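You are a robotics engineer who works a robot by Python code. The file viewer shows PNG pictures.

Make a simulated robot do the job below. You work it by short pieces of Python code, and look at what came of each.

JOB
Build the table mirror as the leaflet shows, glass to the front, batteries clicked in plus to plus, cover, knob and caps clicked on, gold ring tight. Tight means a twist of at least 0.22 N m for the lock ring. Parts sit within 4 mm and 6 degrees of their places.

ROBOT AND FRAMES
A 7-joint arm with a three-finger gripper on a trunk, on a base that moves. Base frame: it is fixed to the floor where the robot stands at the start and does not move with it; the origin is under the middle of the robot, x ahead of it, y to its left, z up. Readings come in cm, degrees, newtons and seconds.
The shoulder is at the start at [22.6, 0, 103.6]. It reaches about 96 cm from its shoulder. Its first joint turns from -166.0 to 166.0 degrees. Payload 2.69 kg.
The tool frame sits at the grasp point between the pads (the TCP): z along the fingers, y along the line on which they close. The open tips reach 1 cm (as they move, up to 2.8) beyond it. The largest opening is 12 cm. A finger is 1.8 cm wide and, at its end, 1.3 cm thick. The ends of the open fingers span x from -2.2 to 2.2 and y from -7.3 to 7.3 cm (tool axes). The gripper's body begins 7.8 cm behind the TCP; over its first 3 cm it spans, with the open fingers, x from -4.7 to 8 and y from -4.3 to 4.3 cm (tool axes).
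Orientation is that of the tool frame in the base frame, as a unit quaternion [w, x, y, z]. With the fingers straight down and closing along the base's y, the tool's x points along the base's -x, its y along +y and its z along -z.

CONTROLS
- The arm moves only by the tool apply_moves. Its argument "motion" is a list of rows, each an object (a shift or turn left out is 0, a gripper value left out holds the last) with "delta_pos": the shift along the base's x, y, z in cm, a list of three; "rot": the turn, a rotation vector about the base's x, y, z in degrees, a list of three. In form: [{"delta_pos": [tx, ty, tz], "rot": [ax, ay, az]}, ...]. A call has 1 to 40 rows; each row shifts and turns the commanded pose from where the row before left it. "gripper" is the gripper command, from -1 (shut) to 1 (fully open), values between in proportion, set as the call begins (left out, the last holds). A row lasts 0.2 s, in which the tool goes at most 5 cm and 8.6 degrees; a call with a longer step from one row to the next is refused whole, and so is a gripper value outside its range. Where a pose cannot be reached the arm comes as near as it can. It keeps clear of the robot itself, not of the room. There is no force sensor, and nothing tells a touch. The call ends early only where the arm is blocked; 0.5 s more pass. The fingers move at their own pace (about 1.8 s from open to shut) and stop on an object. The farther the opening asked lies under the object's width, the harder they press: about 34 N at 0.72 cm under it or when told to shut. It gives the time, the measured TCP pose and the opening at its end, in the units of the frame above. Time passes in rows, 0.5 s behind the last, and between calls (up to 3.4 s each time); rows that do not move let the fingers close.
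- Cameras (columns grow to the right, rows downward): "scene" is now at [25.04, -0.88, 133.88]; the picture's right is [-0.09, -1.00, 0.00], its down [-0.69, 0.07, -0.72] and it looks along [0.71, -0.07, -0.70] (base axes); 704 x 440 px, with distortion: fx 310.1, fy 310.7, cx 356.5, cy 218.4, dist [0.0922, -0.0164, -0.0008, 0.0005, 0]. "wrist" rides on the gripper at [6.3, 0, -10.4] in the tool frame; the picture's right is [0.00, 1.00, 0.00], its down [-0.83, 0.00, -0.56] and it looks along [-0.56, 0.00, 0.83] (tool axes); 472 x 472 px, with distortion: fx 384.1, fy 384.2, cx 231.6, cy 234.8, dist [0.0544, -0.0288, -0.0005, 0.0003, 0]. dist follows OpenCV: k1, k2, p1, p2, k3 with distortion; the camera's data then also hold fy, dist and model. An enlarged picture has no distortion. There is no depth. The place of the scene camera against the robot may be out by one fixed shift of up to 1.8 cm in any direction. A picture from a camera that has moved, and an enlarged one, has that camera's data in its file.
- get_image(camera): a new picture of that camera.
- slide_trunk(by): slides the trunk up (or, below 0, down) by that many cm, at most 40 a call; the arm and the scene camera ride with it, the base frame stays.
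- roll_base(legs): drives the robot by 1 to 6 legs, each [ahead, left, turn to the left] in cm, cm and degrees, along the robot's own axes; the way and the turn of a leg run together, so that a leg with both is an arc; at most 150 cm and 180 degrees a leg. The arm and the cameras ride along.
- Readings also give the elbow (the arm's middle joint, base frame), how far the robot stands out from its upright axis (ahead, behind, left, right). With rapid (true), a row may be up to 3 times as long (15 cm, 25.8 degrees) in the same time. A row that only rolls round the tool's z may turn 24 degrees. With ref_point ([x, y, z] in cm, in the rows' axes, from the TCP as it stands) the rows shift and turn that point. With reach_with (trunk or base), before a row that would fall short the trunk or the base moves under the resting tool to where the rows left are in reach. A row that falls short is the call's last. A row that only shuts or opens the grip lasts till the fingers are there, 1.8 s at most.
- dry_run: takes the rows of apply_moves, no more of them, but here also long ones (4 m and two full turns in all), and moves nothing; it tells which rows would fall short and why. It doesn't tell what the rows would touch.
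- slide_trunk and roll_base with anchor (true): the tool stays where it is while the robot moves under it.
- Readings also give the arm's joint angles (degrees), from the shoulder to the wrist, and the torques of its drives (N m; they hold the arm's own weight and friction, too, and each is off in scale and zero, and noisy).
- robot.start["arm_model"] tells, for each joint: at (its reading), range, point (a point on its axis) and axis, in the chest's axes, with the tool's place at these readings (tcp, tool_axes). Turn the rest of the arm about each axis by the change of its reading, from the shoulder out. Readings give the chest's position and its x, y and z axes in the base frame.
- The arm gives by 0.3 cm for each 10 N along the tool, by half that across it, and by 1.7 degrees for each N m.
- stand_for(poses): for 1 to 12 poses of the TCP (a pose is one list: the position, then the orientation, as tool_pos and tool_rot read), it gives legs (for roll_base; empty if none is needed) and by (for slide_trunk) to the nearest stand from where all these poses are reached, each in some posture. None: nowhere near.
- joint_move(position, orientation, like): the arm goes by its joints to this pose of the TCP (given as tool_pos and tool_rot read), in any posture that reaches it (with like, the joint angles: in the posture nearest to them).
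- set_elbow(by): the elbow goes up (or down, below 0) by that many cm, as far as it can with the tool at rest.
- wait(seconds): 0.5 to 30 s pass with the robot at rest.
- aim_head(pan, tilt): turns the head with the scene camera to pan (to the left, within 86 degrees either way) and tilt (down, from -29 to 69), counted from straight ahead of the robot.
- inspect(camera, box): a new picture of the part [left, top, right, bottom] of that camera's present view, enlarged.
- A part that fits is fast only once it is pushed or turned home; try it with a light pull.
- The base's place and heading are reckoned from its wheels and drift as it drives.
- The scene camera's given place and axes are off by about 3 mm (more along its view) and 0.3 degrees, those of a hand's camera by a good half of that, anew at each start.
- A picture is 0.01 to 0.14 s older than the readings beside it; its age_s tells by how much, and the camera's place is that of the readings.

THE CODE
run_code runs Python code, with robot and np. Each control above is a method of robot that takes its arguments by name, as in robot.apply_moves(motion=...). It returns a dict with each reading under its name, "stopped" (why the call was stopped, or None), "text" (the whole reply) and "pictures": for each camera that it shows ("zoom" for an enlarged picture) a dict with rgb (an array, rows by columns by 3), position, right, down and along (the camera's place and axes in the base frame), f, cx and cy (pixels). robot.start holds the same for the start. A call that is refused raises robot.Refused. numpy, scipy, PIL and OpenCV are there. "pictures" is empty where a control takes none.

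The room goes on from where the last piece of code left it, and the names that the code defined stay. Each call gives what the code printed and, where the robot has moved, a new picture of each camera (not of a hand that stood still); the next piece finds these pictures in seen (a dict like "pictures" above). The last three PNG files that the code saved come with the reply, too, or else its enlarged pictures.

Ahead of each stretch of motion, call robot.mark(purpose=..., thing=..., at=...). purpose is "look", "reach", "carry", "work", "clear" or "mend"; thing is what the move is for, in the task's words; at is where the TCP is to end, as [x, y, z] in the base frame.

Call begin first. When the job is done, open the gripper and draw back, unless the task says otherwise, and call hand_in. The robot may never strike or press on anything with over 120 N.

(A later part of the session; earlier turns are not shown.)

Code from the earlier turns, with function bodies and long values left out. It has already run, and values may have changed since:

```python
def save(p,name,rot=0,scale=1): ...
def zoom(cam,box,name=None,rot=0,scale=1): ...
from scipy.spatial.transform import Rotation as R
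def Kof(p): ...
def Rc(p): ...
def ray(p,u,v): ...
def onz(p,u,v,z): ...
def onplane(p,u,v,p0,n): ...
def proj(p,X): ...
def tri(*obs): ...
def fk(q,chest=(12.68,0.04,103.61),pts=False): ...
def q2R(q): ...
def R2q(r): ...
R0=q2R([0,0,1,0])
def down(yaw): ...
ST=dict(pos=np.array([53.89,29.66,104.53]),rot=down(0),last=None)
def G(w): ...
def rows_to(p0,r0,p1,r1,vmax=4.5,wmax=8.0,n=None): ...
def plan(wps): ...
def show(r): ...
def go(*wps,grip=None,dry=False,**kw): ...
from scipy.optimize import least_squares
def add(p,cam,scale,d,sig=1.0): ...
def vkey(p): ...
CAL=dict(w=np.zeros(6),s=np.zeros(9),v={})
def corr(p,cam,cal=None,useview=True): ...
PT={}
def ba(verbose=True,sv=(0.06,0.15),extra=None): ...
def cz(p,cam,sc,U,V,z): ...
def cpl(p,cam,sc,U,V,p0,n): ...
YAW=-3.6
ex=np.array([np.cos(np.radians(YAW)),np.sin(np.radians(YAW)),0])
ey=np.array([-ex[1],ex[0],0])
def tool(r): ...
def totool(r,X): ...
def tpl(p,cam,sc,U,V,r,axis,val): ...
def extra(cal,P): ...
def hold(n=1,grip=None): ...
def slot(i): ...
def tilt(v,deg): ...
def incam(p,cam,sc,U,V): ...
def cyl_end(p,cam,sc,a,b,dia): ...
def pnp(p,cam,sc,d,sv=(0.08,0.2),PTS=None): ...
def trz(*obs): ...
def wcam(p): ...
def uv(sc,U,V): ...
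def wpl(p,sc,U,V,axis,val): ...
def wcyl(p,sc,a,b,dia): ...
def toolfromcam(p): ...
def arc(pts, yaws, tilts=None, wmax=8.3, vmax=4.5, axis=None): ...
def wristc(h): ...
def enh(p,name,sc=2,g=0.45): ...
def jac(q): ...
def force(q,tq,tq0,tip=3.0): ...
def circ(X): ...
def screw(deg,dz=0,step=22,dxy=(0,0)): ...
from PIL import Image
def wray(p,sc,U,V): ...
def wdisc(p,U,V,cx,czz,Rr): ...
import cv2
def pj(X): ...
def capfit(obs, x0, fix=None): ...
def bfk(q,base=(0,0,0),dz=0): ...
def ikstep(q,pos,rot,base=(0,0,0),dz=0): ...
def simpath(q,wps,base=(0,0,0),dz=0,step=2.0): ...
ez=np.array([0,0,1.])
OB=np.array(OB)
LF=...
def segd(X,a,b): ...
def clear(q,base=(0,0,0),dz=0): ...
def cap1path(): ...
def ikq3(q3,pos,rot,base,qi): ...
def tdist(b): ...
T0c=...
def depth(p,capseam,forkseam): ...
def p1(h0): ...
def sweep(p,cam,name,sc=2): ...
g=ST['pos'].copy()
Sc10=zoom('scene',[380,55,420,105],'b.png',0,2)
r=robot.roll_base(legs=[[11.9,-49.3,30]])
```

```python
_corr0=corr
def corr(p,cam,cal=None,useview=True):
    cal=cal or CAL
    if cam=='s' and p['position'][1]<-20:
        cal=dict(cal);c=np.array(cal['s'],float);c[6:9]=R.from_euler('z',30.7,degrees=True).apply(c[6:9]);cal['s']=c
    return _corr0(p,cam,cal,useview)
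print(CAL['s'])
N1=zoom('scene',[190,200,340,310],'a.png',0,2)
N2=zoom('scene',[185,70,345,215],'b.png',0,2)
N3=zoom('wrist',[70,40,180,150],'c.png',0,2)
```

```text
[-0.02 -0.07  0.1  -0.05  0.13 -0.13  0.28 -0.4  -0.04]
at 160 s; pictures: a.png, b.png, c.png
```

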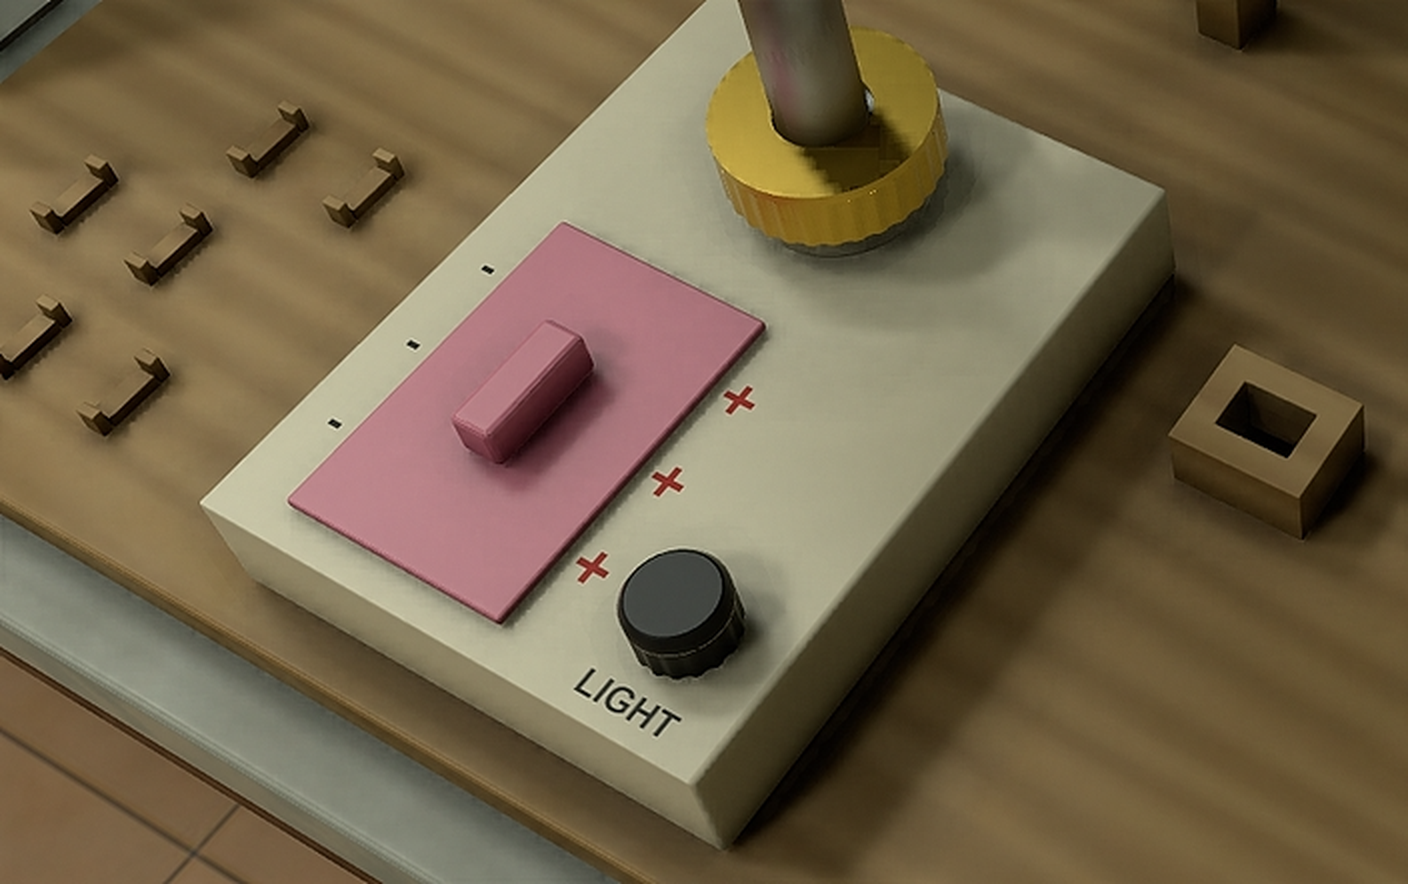

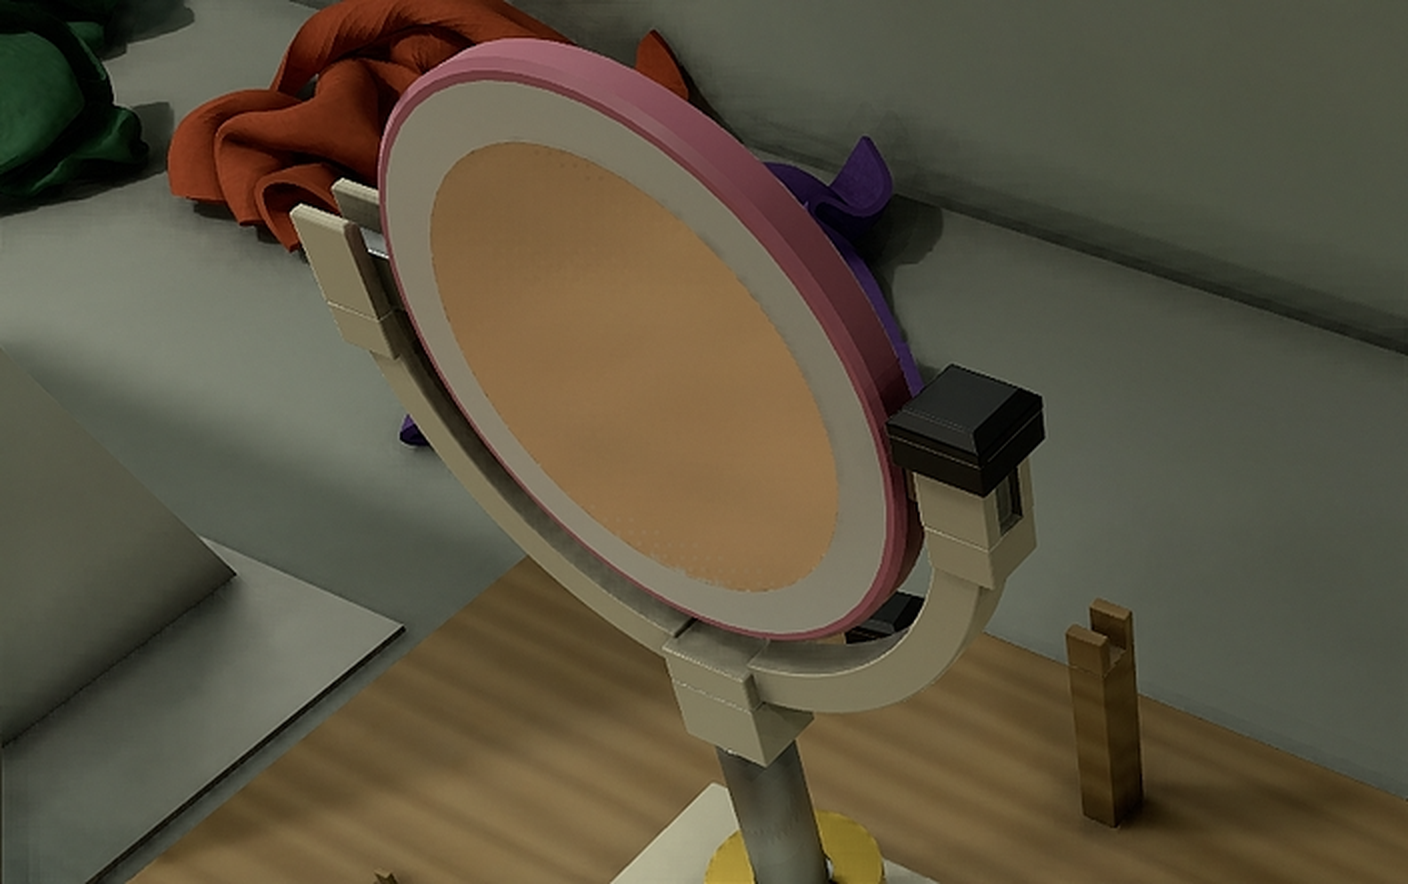

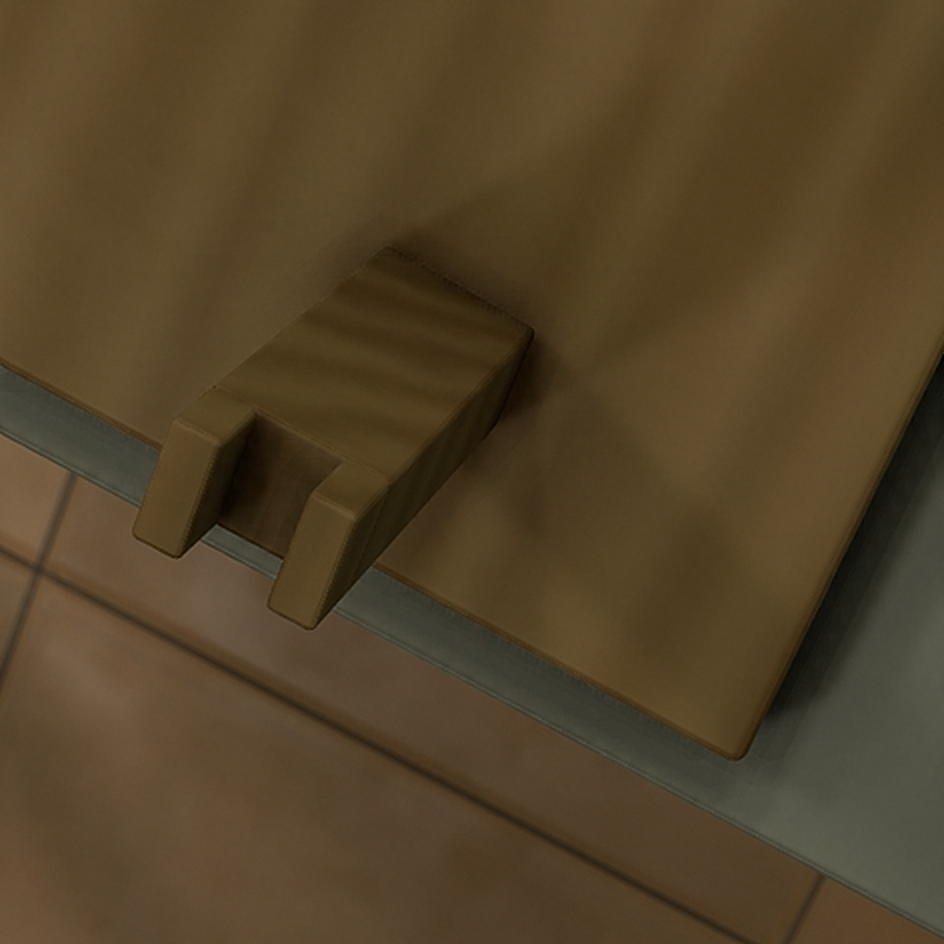

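```python
o2=np.array([75.06,-3.41,0])
fk_=lambda y,z,x=-0.9: o2+x*ex+y*ey+z*ez
K=[(N1,PT['P1'],(592,568)),(N1,PT['P2'],(667,482)),(N1,PT['P3'],(739,400)),(N1,PT['M1'],(334,423)),(N1,PT['M2'],(412,345)),(N1,PT['M3'],(487,269)),(N1,PT['FL'],(200,503)),(N1,PT['FR'],(692,786)),(N1,PT['BR'],(1165,191)),
(N2,fk_(10.0,105.22),(327,302)),(N2,fk_(8.2,105.22),(381,322)),(N2,fk_(-8.2,105.22),(926,527)),(N2,fk_(-10.0,105.22),(989,552)),(N2,fk_(10.0,107.6),(290,213)),(N2,np.array([85.9,-8.54,81.55]),(1115,827))]
def W2(x,X): return R.from_euler('z',x[2],degrees=True).apply(np.array(X)-o2)+o2+[x[0],x[1],x[3]]
def f(x): return np.concatenate([proj(corr(p,'s'),W2(x,X)[None])[0]-((np.array(uv_)+.5)/2-.5) for p,X,uv_ in K])
s_=least_squares(f,np.zeros(4));DR=s_.x;print('drift',DR,'rms px',np.sqrt(np.mean(s_.fun**2)));print(np.round(s_.fun.reshape(-1,2),1).T)
print('stand foot by wrist',cz(N3,'w',2,388,246,81.6),'map',W2(DR,[84.71,-24.73,81.6]), cz(N3,'w',2,535,332,81.6))
YN=YAW+DR[2];exn=R.from_euler('z',DR[2],degrees=True).apply(ex);eyn=R.from_euler('z',DR[2],degrees=True).apply(ey)
cap1=W2(DR,[91.25,4.38,81.6]);FLn=W2(DR,o2+9.11*ey);print(cap1,FLn,YN)
OB0=OB.copy();LF0=LF.copy();OB=W2(DR,OB0);LF=W2(DR,LF0)
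BASE=(24.35,-43.83,30.7);qb=ST['last']['joint angles'];print(bfk(qb,BASE)[0],ST['pos'])
```

```text
drift [-0.3   1.21  0.57  0.02] rms px 0.725847115259787
[[ 0.1  0.2 -0.1  0.5  0.6  0.4  0.5  0.9  0.9 -0.3 -1.  -2.8 -0.7  0.2  1. ]
 [-0.4 -0.2  0.3  0.1 -0.2  0.4  0.1  0.2  0.1 -0.7 -0.7 -0.2  0.1  0.5  0.9]]
stand foot by wrist [ 84.53 -23.59  81.6 ] map [ 84.62 -23.43  81.62] [ 86.48 -23.71  81.6 ]
[90.87  5.75 81.62] [75.24  6.89  0.02] -3.0295627393893247
[ 95.09 -16.61 114.87] [ 94.91 -16.22 114.84]
at 160 s; pictures: none, as the robot has not moved
```

```python
y0=float(np.degrees(np.arctan2(*( (ST['rot']*R0.inv()).as_matrix()[[1,0],0]))));print(y0)
w=arc([[92.3,-3,110.5],[91.0,4.6,99.5],[90.82,5.67,91.0]],(y0,-83.2),vmax=3.8)
o_=simpath(qb,[(a[0],a[1]) for a in w]+[([90.82,5.67,84.5],down(-83.2))],base=BASE)
cl=np.array([clear(q,BASE) for q,e in o_]);print(cl[:,0].round(1),cl[:,1].min(),o_[-1][0].round())
d=robot.dry_run(motion=plan(w+[([90.82,5.67,84.5],None)])[0])['text'];print(d)
if d.startswith('every') and cl.min()>3:
    robot.mark(purpose='reach',thing='cap',at=[90.82,5.67,84.5])
    r=go(*w);print('clear',clear(r['joint angles'],BASE))
    Wd=zoom('wrist',[176,50,296,170],'a.png',0,2);enh(Wd,'a.png',2,0.55)
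    Image.fromarray(np.asarray(robot.get_image(camera='scene')['pictures']['scene']['rgb']).astype('uint8')).resize((1408,880),Image.LANCZOS).save('b.png')
```

```text
-62.67446406582736
[18.1 17.2 16.  14.9 13.5 12.1 10.9  9.5  8.   6.8  5.8  5.4  5.1  5. ] 12.463392879528921 [ 30. 100. -96.  77. -78.  86. -20.]
every row is in reach
t 162.9 pos [90.8, 5.56, 91.05] err [-0.02 -0.11  0.05] roterr [-0.07 -0.25 -0.15] grip 3.31 stopped None
  q [30.4, 104.7, -92.2, 75.3, -75.4, 91.7, -21.1] tq [-0.29, 18.92, 7.97, -1.44, 0.03, -0.11, -0.03] elbow [78.41, -28.4, 112.73] chest [35.06, -37.23, 103.57]
clear [np.float64(5.897761841369626), np.float64(13.037218692818634)]
at 163 s; pictures: scene, wrist, a.png, b.png
```

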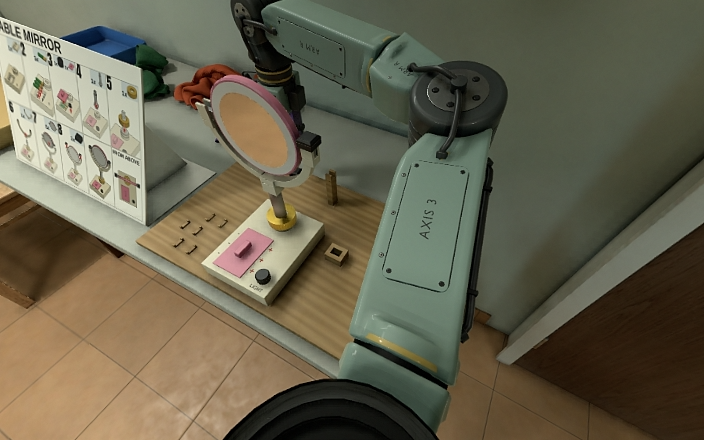

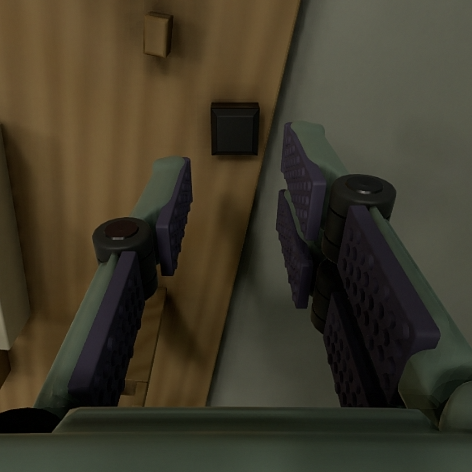

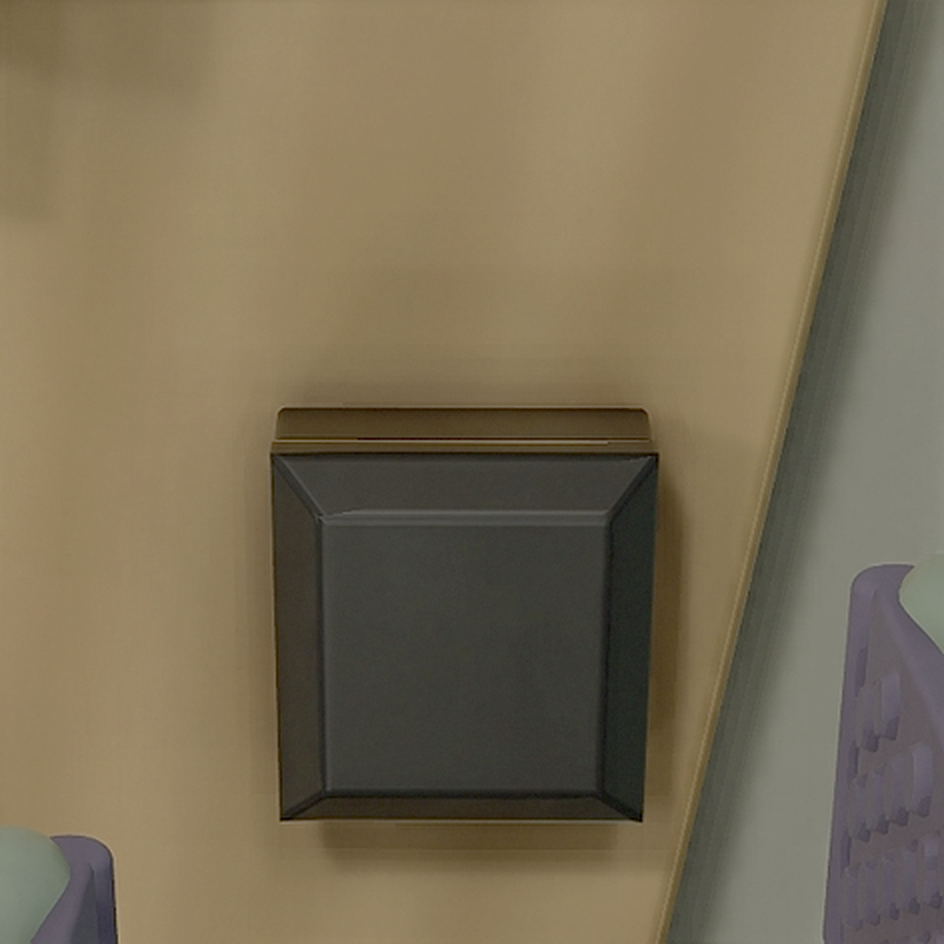

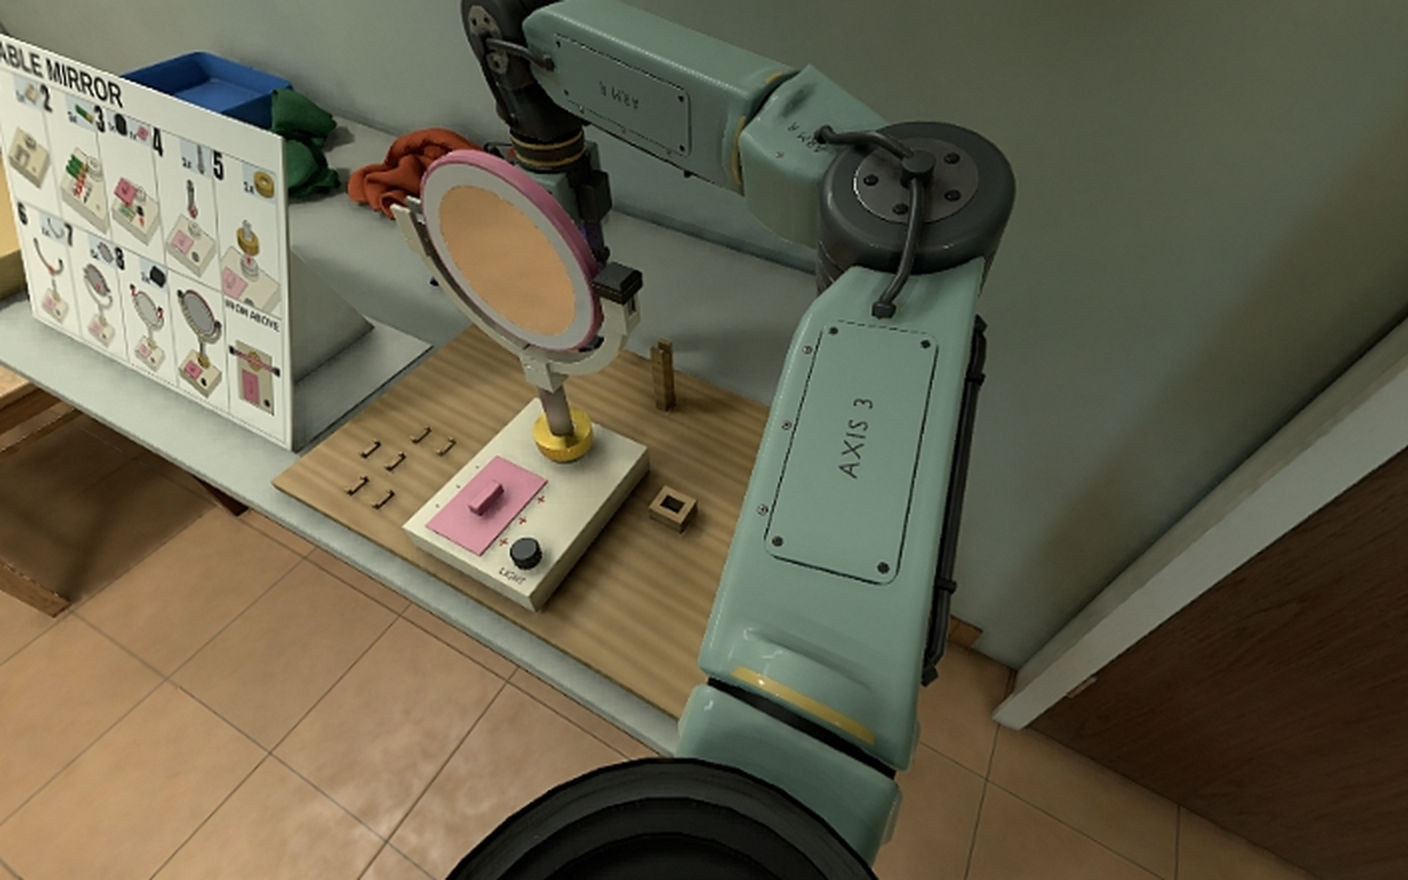

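```python
for zt in (8.2,8.3,8.4):
    c=np.array([wpl(Wd,2,U,V,2,zt) for U,V in [(270,453),(659,454),(643,821),(280,821)]]);print(zt,c.mean(0),np.round(np.linalg.norm(np.diff(np.r_[c,c[:1]],axis=0),axis=1),3))
print('yaw',np.degrees(np.arctan2(c[1,0]-c[0,0]+c[2,0]-c[3,0],c[1,1]-c[0,1]+c[2,1]-c[3,1])),toolfromcam(Wd)[0])
```

```text
8.2 [-0.06 -0.02  8.2 ] [2.38 2.38 2.38 2.38]
8.3 [-0.09 -0.02  8.3 ] [2.4  2.39 2.4  2.4 ]
8.4 [-0.12 -0.01  8.4 ] [2.41 2.4  2.41 2.41]
yaw -0.13055090974866534 [90.67  5.55 91.11]
at 163 s; pictures: none, as the robot has not moved
```

```python
g=ST['pos']+ST['rot'].apply([-0.07,-0.02,0]);g[2]=84.58;print(g)
robot.mark(purpose='reach',thing='cap',at=g.round(2).tolist())
r=go(([g[0],g[1],85.8],None,dict(n=2)),(g,None,dict(n=2)))
r=hold(1,grip=1.4)
Wd2=zoom('wrist',[176,110,296,230],'a.png',0,2);enh(Wd2,'a.png',2,0.55)
```

```text
[90.81  5.6  84.58]
t 164.1 pos [90.81, 5.48, 84.68] err [ 0.   -0.12  0.1 ] roterr [-0.07 -0.25  0.01] grip 3.31 stopped None
  q [31.1, 100.2, -95.7, 78.0, -79.0, 86.7, -19.9] tq [0.14, 19.15, 7.91, -1.09, -0.04, -0.17, 0.01] elbow [79.24, -28.74, 109.6] chest [35.07, -37.23, 103.56]
t 165.0 pos [90.81, 5.47, 84.68] err [ 0.   -0.13  0.1 ] roterr [-0.07 -0.25  0.01] grip 2.42 stopped None
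  q [31.1, 100.2, -95.7, 78.0, -79.0, 86.7, -19.9] tq [-0.11, 18.95, 8.0, -1.17, -0.03, -0.13, 0.05] elbow [79.24, -28.74, 109.6] chest [35.06, -37.24, 103.56]
at 165 s; pictures: scene, wrist, a.png
```

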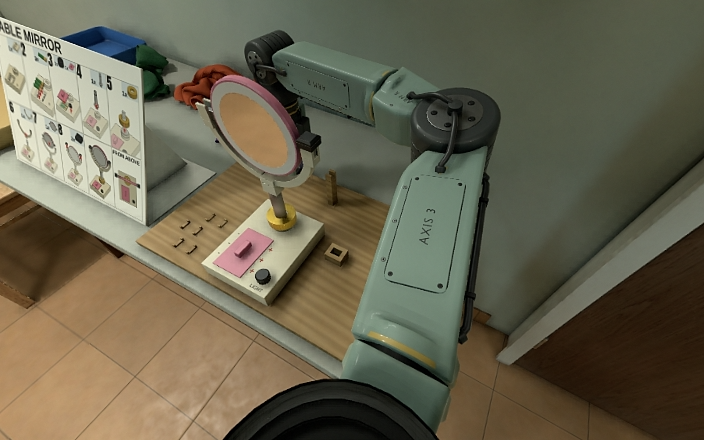

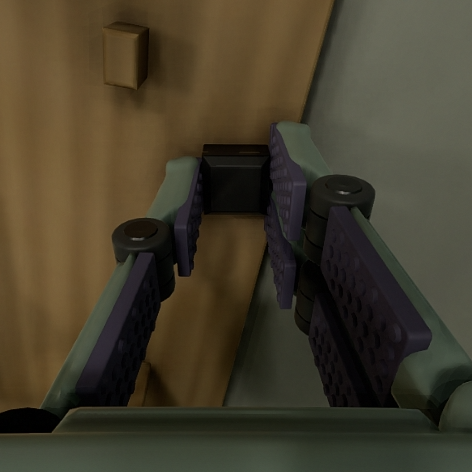

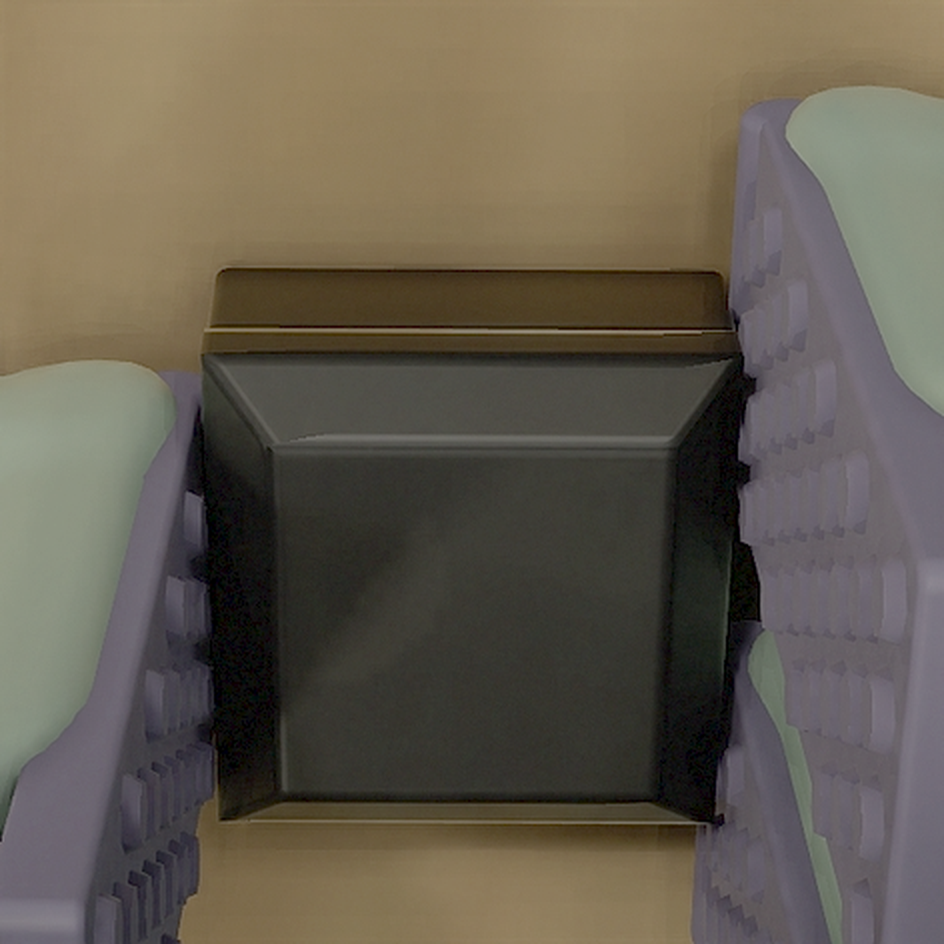

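```python
for zt in (1.8,1.9,2.0):
    c=np.array([wpl(Wd2,2,U,V,2,zt) for U,V in [(201,352),(745,356),(716,824),(219,821)]]);print(zt,c.mean(0),np.round(np.linalg.norm(np.diff(np.r_[c,c[:1]],axis=0),axis=1),3))
up=ST['pos']+[-0.1,0,4.5]
save_=dict(ST);ST['pos']=up;w=arc([[90.0,6.0,96],[87.3,6.9,105.5],[81.5,7.3,111.8],[75.15,6.72,112.25]],(-83.2,YN-90),vmax=3.8);ST.update(save_)
path=[(up,ST['rot'],dict(n=2)),*w]
o_=simpath(ST['last']['joint angles'],[(a[0],a[1]) for a in path],base=BASE);cl=np.array([clear(q,BASE) for q,e in o_]);print(cl[:,0].round(1),cl[:,1].min(),o_[-1])
d=robot.dry_run(motion=plan(path)[0])['text'];print(d)
if d.startswith('every') and cl.min()>3:
    robot.mark(purpose='carry',thing='cap',at=[75.15,6.72,109.9])
    r=go(*path);T0d=np.array(r['joint torques'])
    Wd3=zoom('wrist',[176,90,296,220],'a.png',0,2);enh(Wd3,'a.png',2,0.7)
    Sd3=zoom('scene',[175,75,225,130],'b.png',0,2);enh(Sd3,'b.png',2,0.7)
```

```text
1.8 [ 0.17 -0.02  1.8 ] [2.36 2.36 2.37 2.36]
1.9 [ 0.12 -0.02  1.9 ] [2.38 2.38 2.39 2.38]
2.0 [ 0.07 -0.02  2.  ] [2.4  2.4  2.41 2.4 ]
[5.3 5.4 6.  6.8 7.6 8.2 8.2 8.4 8.5 7.6 7.1] 11.821231946068892 (array([ 28.21, 124.  , -77.7 ,  80.52, -57.17, 105.44,   4.4 ]), np.float64(0.00015484285129267611))
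every row is in reach
t 167.7 pos [75.0, 6.74, 112.32] err [-0.15  0.02  0.07] roterr [-0.08  0.08  0.19] grip 2.42 stopped None
  q [28.2, 122.1, -75.4, 80.8, -59.1, 107.3, 5.4] tq [-0.6, 14.41, 6.49, -3.43, 0.01, -0.07, 0.01] elbow [73.57, -27.22, 123.64] chest [35.06, -37.23, 103.61]
at 168 s; pictures: scene, wrist, a.png, b.png
```

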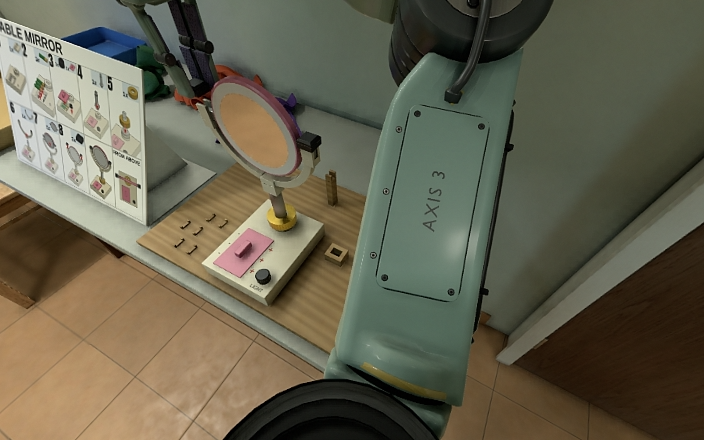

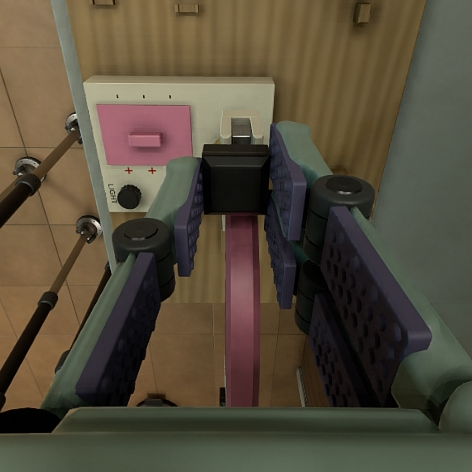

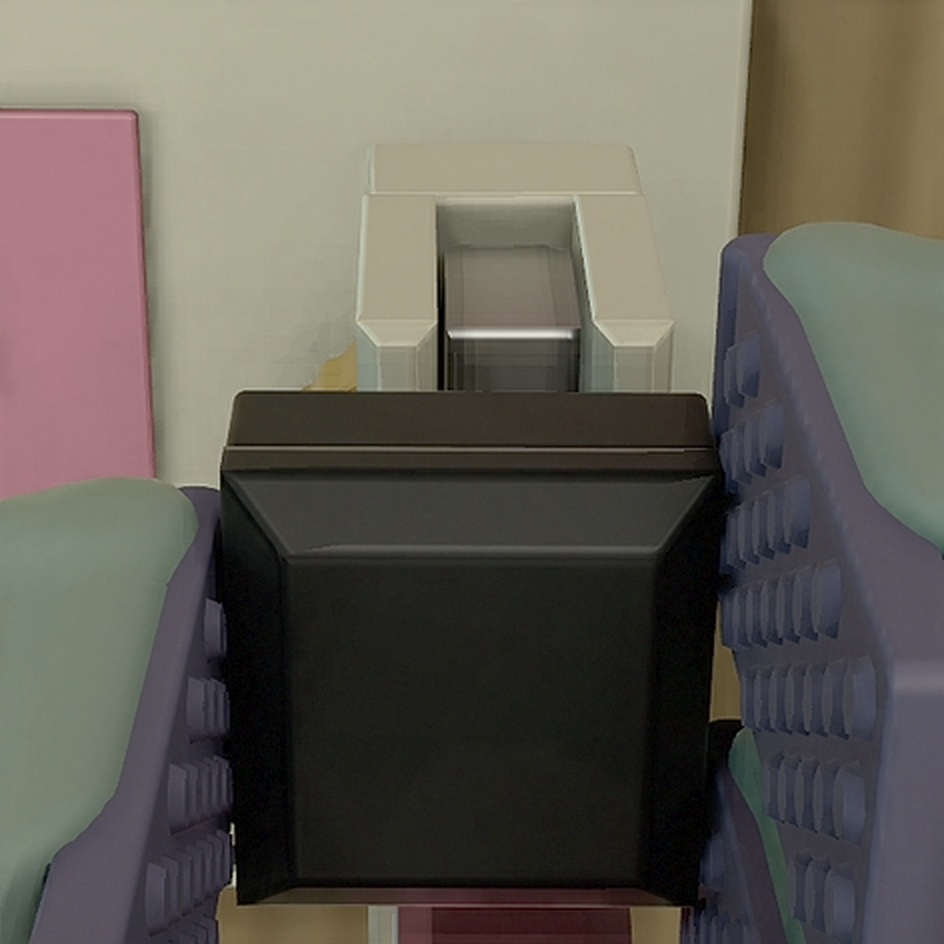

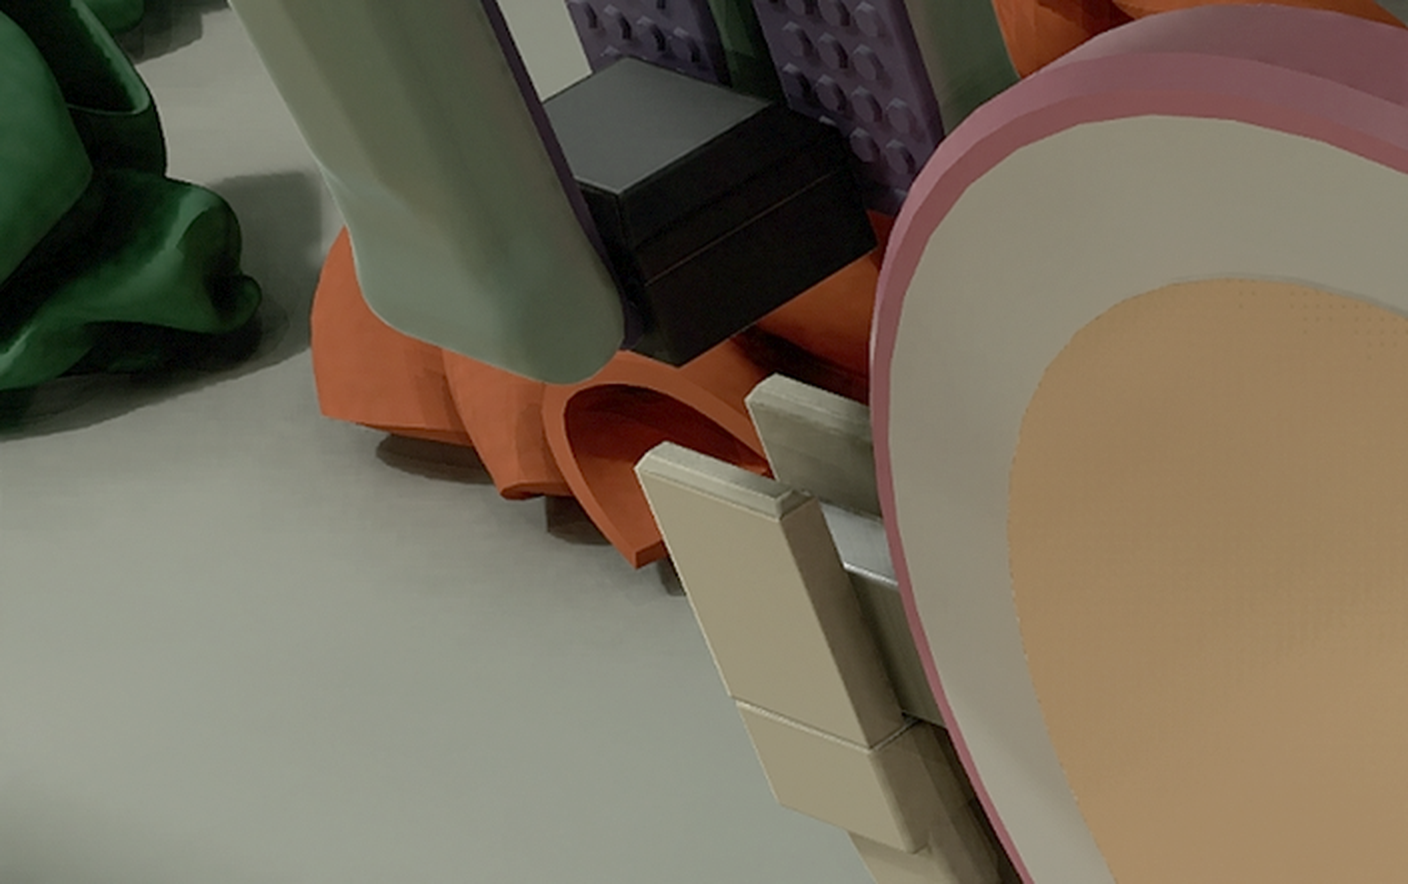

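```python
for zt in (4.6,4.7,4.8):
    a,b=wpl(Wd3,2,356,320,2,zt),wpl(Wd3,2,674,321,2,zt);print('fork',zt,(a+b)/2,np.linalg.norm(a-b))
for zt in (7.0,7.1):
    a,b=wpl(Wd3,2,362,194,2,zt),wpl(Wd3,2,643,194,2,zt);print('fork seam',(a+b)/2,np.linalg.norm(a-b))
c=np.array([wpl(Wd3,2,U,V,2,1.92) for U,V in [(219,469),(723,472),(697,907),(237,904)]]);print(c.mean(0),np.round(np.linalg.norm(np.diff(np.r_[c,c[:1]],axis=0),axis=1),3))
T,Q=toolfromcam(Wd3);print(T)
# scene: inner front corners of cap (foot) and of fork (chamfer base), each on its own height
zf=107.6;zc=zf+4.7-2.97
pc_=cz(Sd3,'s',2,679,366,zc);pb_=cz(Sd3,'s',2,876,245,zc);pf_=cz(Sd3,'s',2,780,521,zf);pl_=cz(Sd3,'s',2,635,468,zf)
cc=pc_+1.19*exn+1.19*eyn;cf=(pf_+pl_)/2+0.9*exn;print('scene cap',cc,np.linalg.norm(pc_-pb_),'fork',cf,np.linalg.norm(pf_-pl_),'diff ex,ey',(cf-cc)@exn,(cf-cc)@eyn)
```

```text
fork 4.6 [1.1  0.24 4.6 ] 1.7621736366999265
fork 4.7 [1.06 0.24 4.7 ] 1.7737546953474004
fork 4.8 [1.03 0.25 4.8 ] 1.7853357539948735
fork seam [1.07 0.22 7.  ] 1.7576878013207617
fork seam [1.04 0.22 7.1 ] 1.767665594316971
[ 0.12 -0.03  1.92] [2.37 2.38 2.38 2.38]
[ 74.93   6.65 112.32]
scene cap [ 75.14   7.03 109.33] 2.3431214543791836 fork [ 75.26   6.82 107.6 ] 1.8115589930326172 diff ex,ey 0.12852478367102188 -0.20368006429171634
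at 168 s; pictures: none, as the robot has not moved
```

```python
g=ST['pos']+0.25*exn+0.01*eyn;print(g)
robot.mark(purpose='carry',thing='cap',at=[round(g[0],2),round(g[1],2),110.2])
r=go(([g[0],g[1],111.2],None,dict(n=1)),([g[0],g[1],110.2],None,dict(n=2)))
Rb=R.from_euler('z',30.7,degrees=True)
print('F',Rb.apply(force(r['joint angles'],r['joint torques'],T0d,2.9)))
Wd4=zoom('wrist',[176,90,296,220],'a.png',0,2);enh(Wd4,'a.png',2,0.7)
Sd4=zoom('scene',[175,75,225,130],'b.png',0,2);enh(Sd4,'b.png',2,0.6)
```

```text
[ 75.4    6.72 112.25]
t 168.8 pos [75.37, 6.51, 110.29] err [-0.03 -0.21  0.09] roterr [-0.07  0.25  0.19] grip 2.42 stopped None
  q [29.0, 120.5, -76.2, 83.2, -60.0, 105.4, 5.8] tq [-0.15, 14.63, 6.44, -3.44, -0.07, -0.13, 0.03] elbow [73.97, -27.58, 122.78] chest [35.06, -37.24, 103.61]
F [-0.38 -0.17 -0.26]
at 169 s; pictures: scene, wrist, a.png, b.png
```

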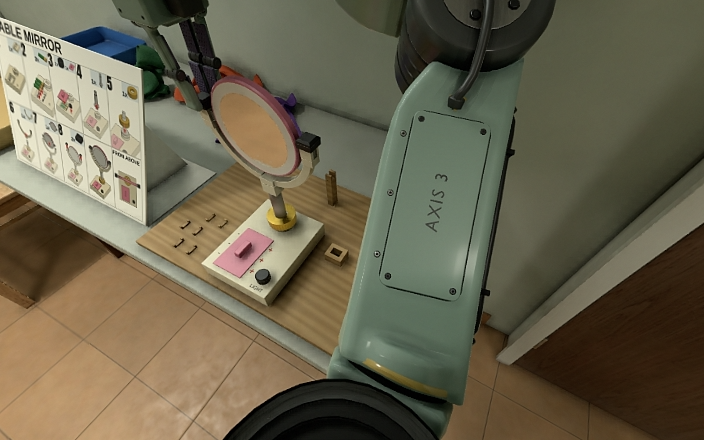

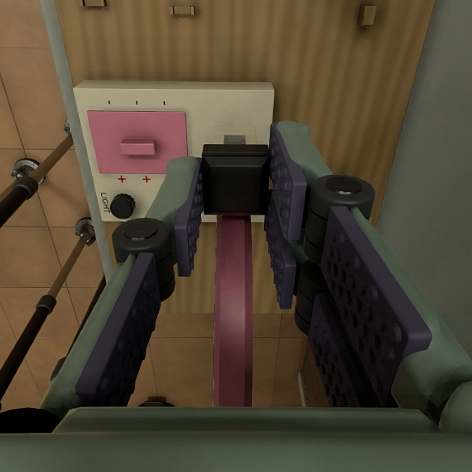

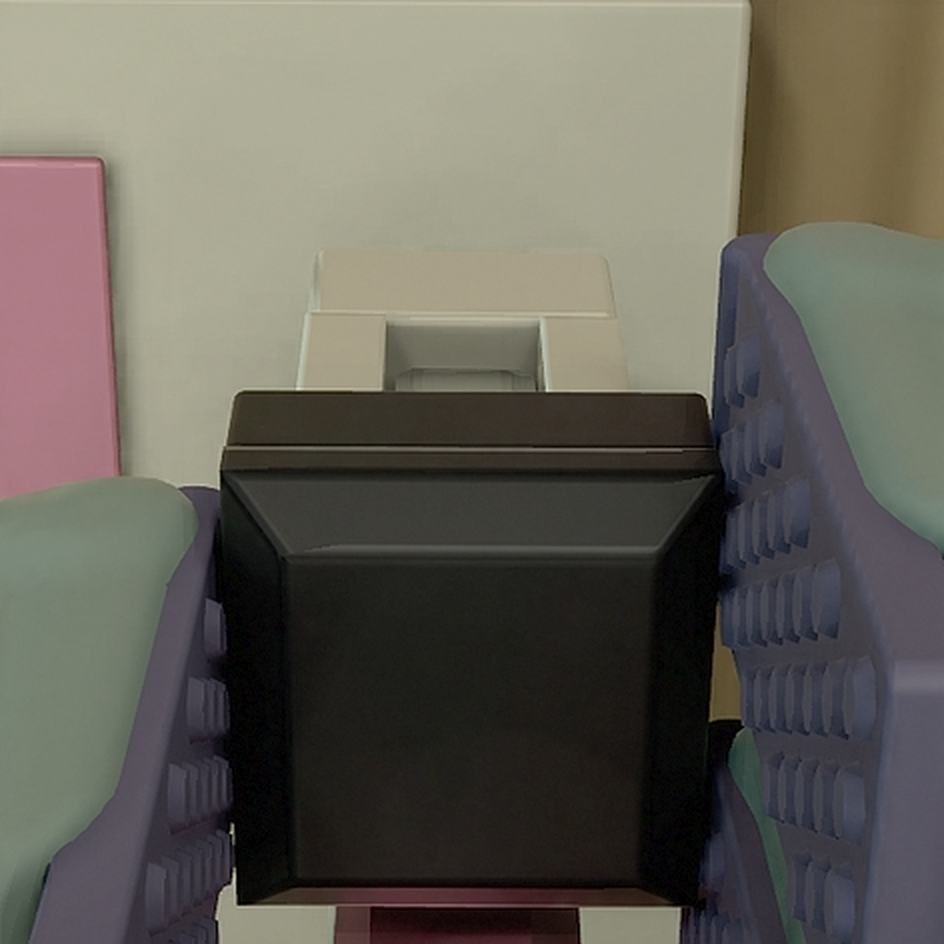

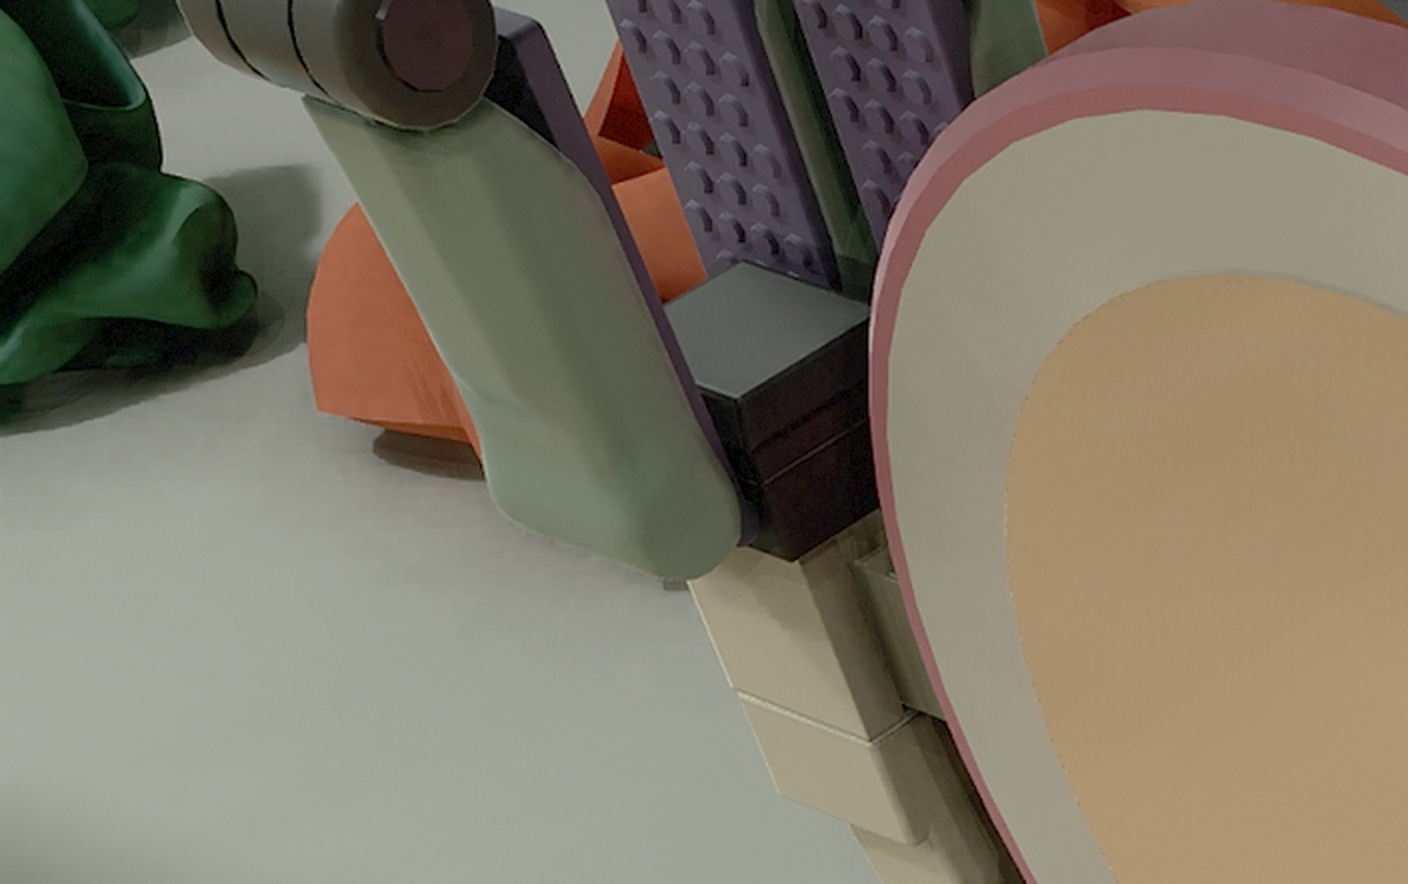

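```python
def depthL(p,capseam,forkseam):
    b=cpl(p,'s',2,*forkseam,cf-0.9*exn,exn);a=cpl(p,'s',2,*capseam,cf-1.19*exn,exn)
    # height along the known vertical edge of the cap
    pc=corr(p,'s');e=b-0.29*exn-0.29*eyn;n=(e-pc['position'])*[1,1,0];n/=np.linalg.norm(n);a2=cpl(p,'s',2,*capseam,e,n)
    return round(a2[2]-b[2],3),round(b[2],3),round((b-cf)@eyn,3)
print('free',depthL(Sd4,(762,484),(872,742)))
Bs2=zoom('scene',[190,190,340,310])
g=ST['pos']-0.03*exn
robot.mark(purpose='work',thing='cap',at=[round(g[0],2),round(g[1],2),109.85])
r=go(([g[0],g[1],109.1],None,dict(n=4)))
print('F',Rb.apply(force(r['joint angles'],r['joint torques'],T0d,2.9)))
Wd5=zoom('wrist',[176,90,296,220],'a.png',0,2);enh(Wd5,'a.png',2,0.7)
Sd5=zoom('scene',[175,75,225,130],'b.png',0,2);enh(Sd5,'b.png',2,0.6)
Bs3=zoom('scene',[190,190,340,310])
Image.fromarray(np.vstack([Bs2['rgb'],Bs3['rgb']]).astype('uint8')).save('c.png')
```

```text
free (np.float64(2.87), np.float64(105.345), np.float64(-0.974))
t 169.8 pos [75.18, 6.81, 109.68] err [-0.19  0.09  0.58] roterr [ 0.57 -0.1   0.19] grip 2.42 stopped None
  q [29.3, 120.0, -76.3, 84.3, -60.4, 104.2, 6.2] tq [1.74, 9.95, 1.3, -0.18, 0.16, 1.65, 0.01] elbow [73.92, -27.55, 122.52] chest [34.92, -37.33, 103.74]
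F [ 0.21  6.48 13.84]
at 170 s; pictures: scene, wrist, a.png, b.png, c.png
```

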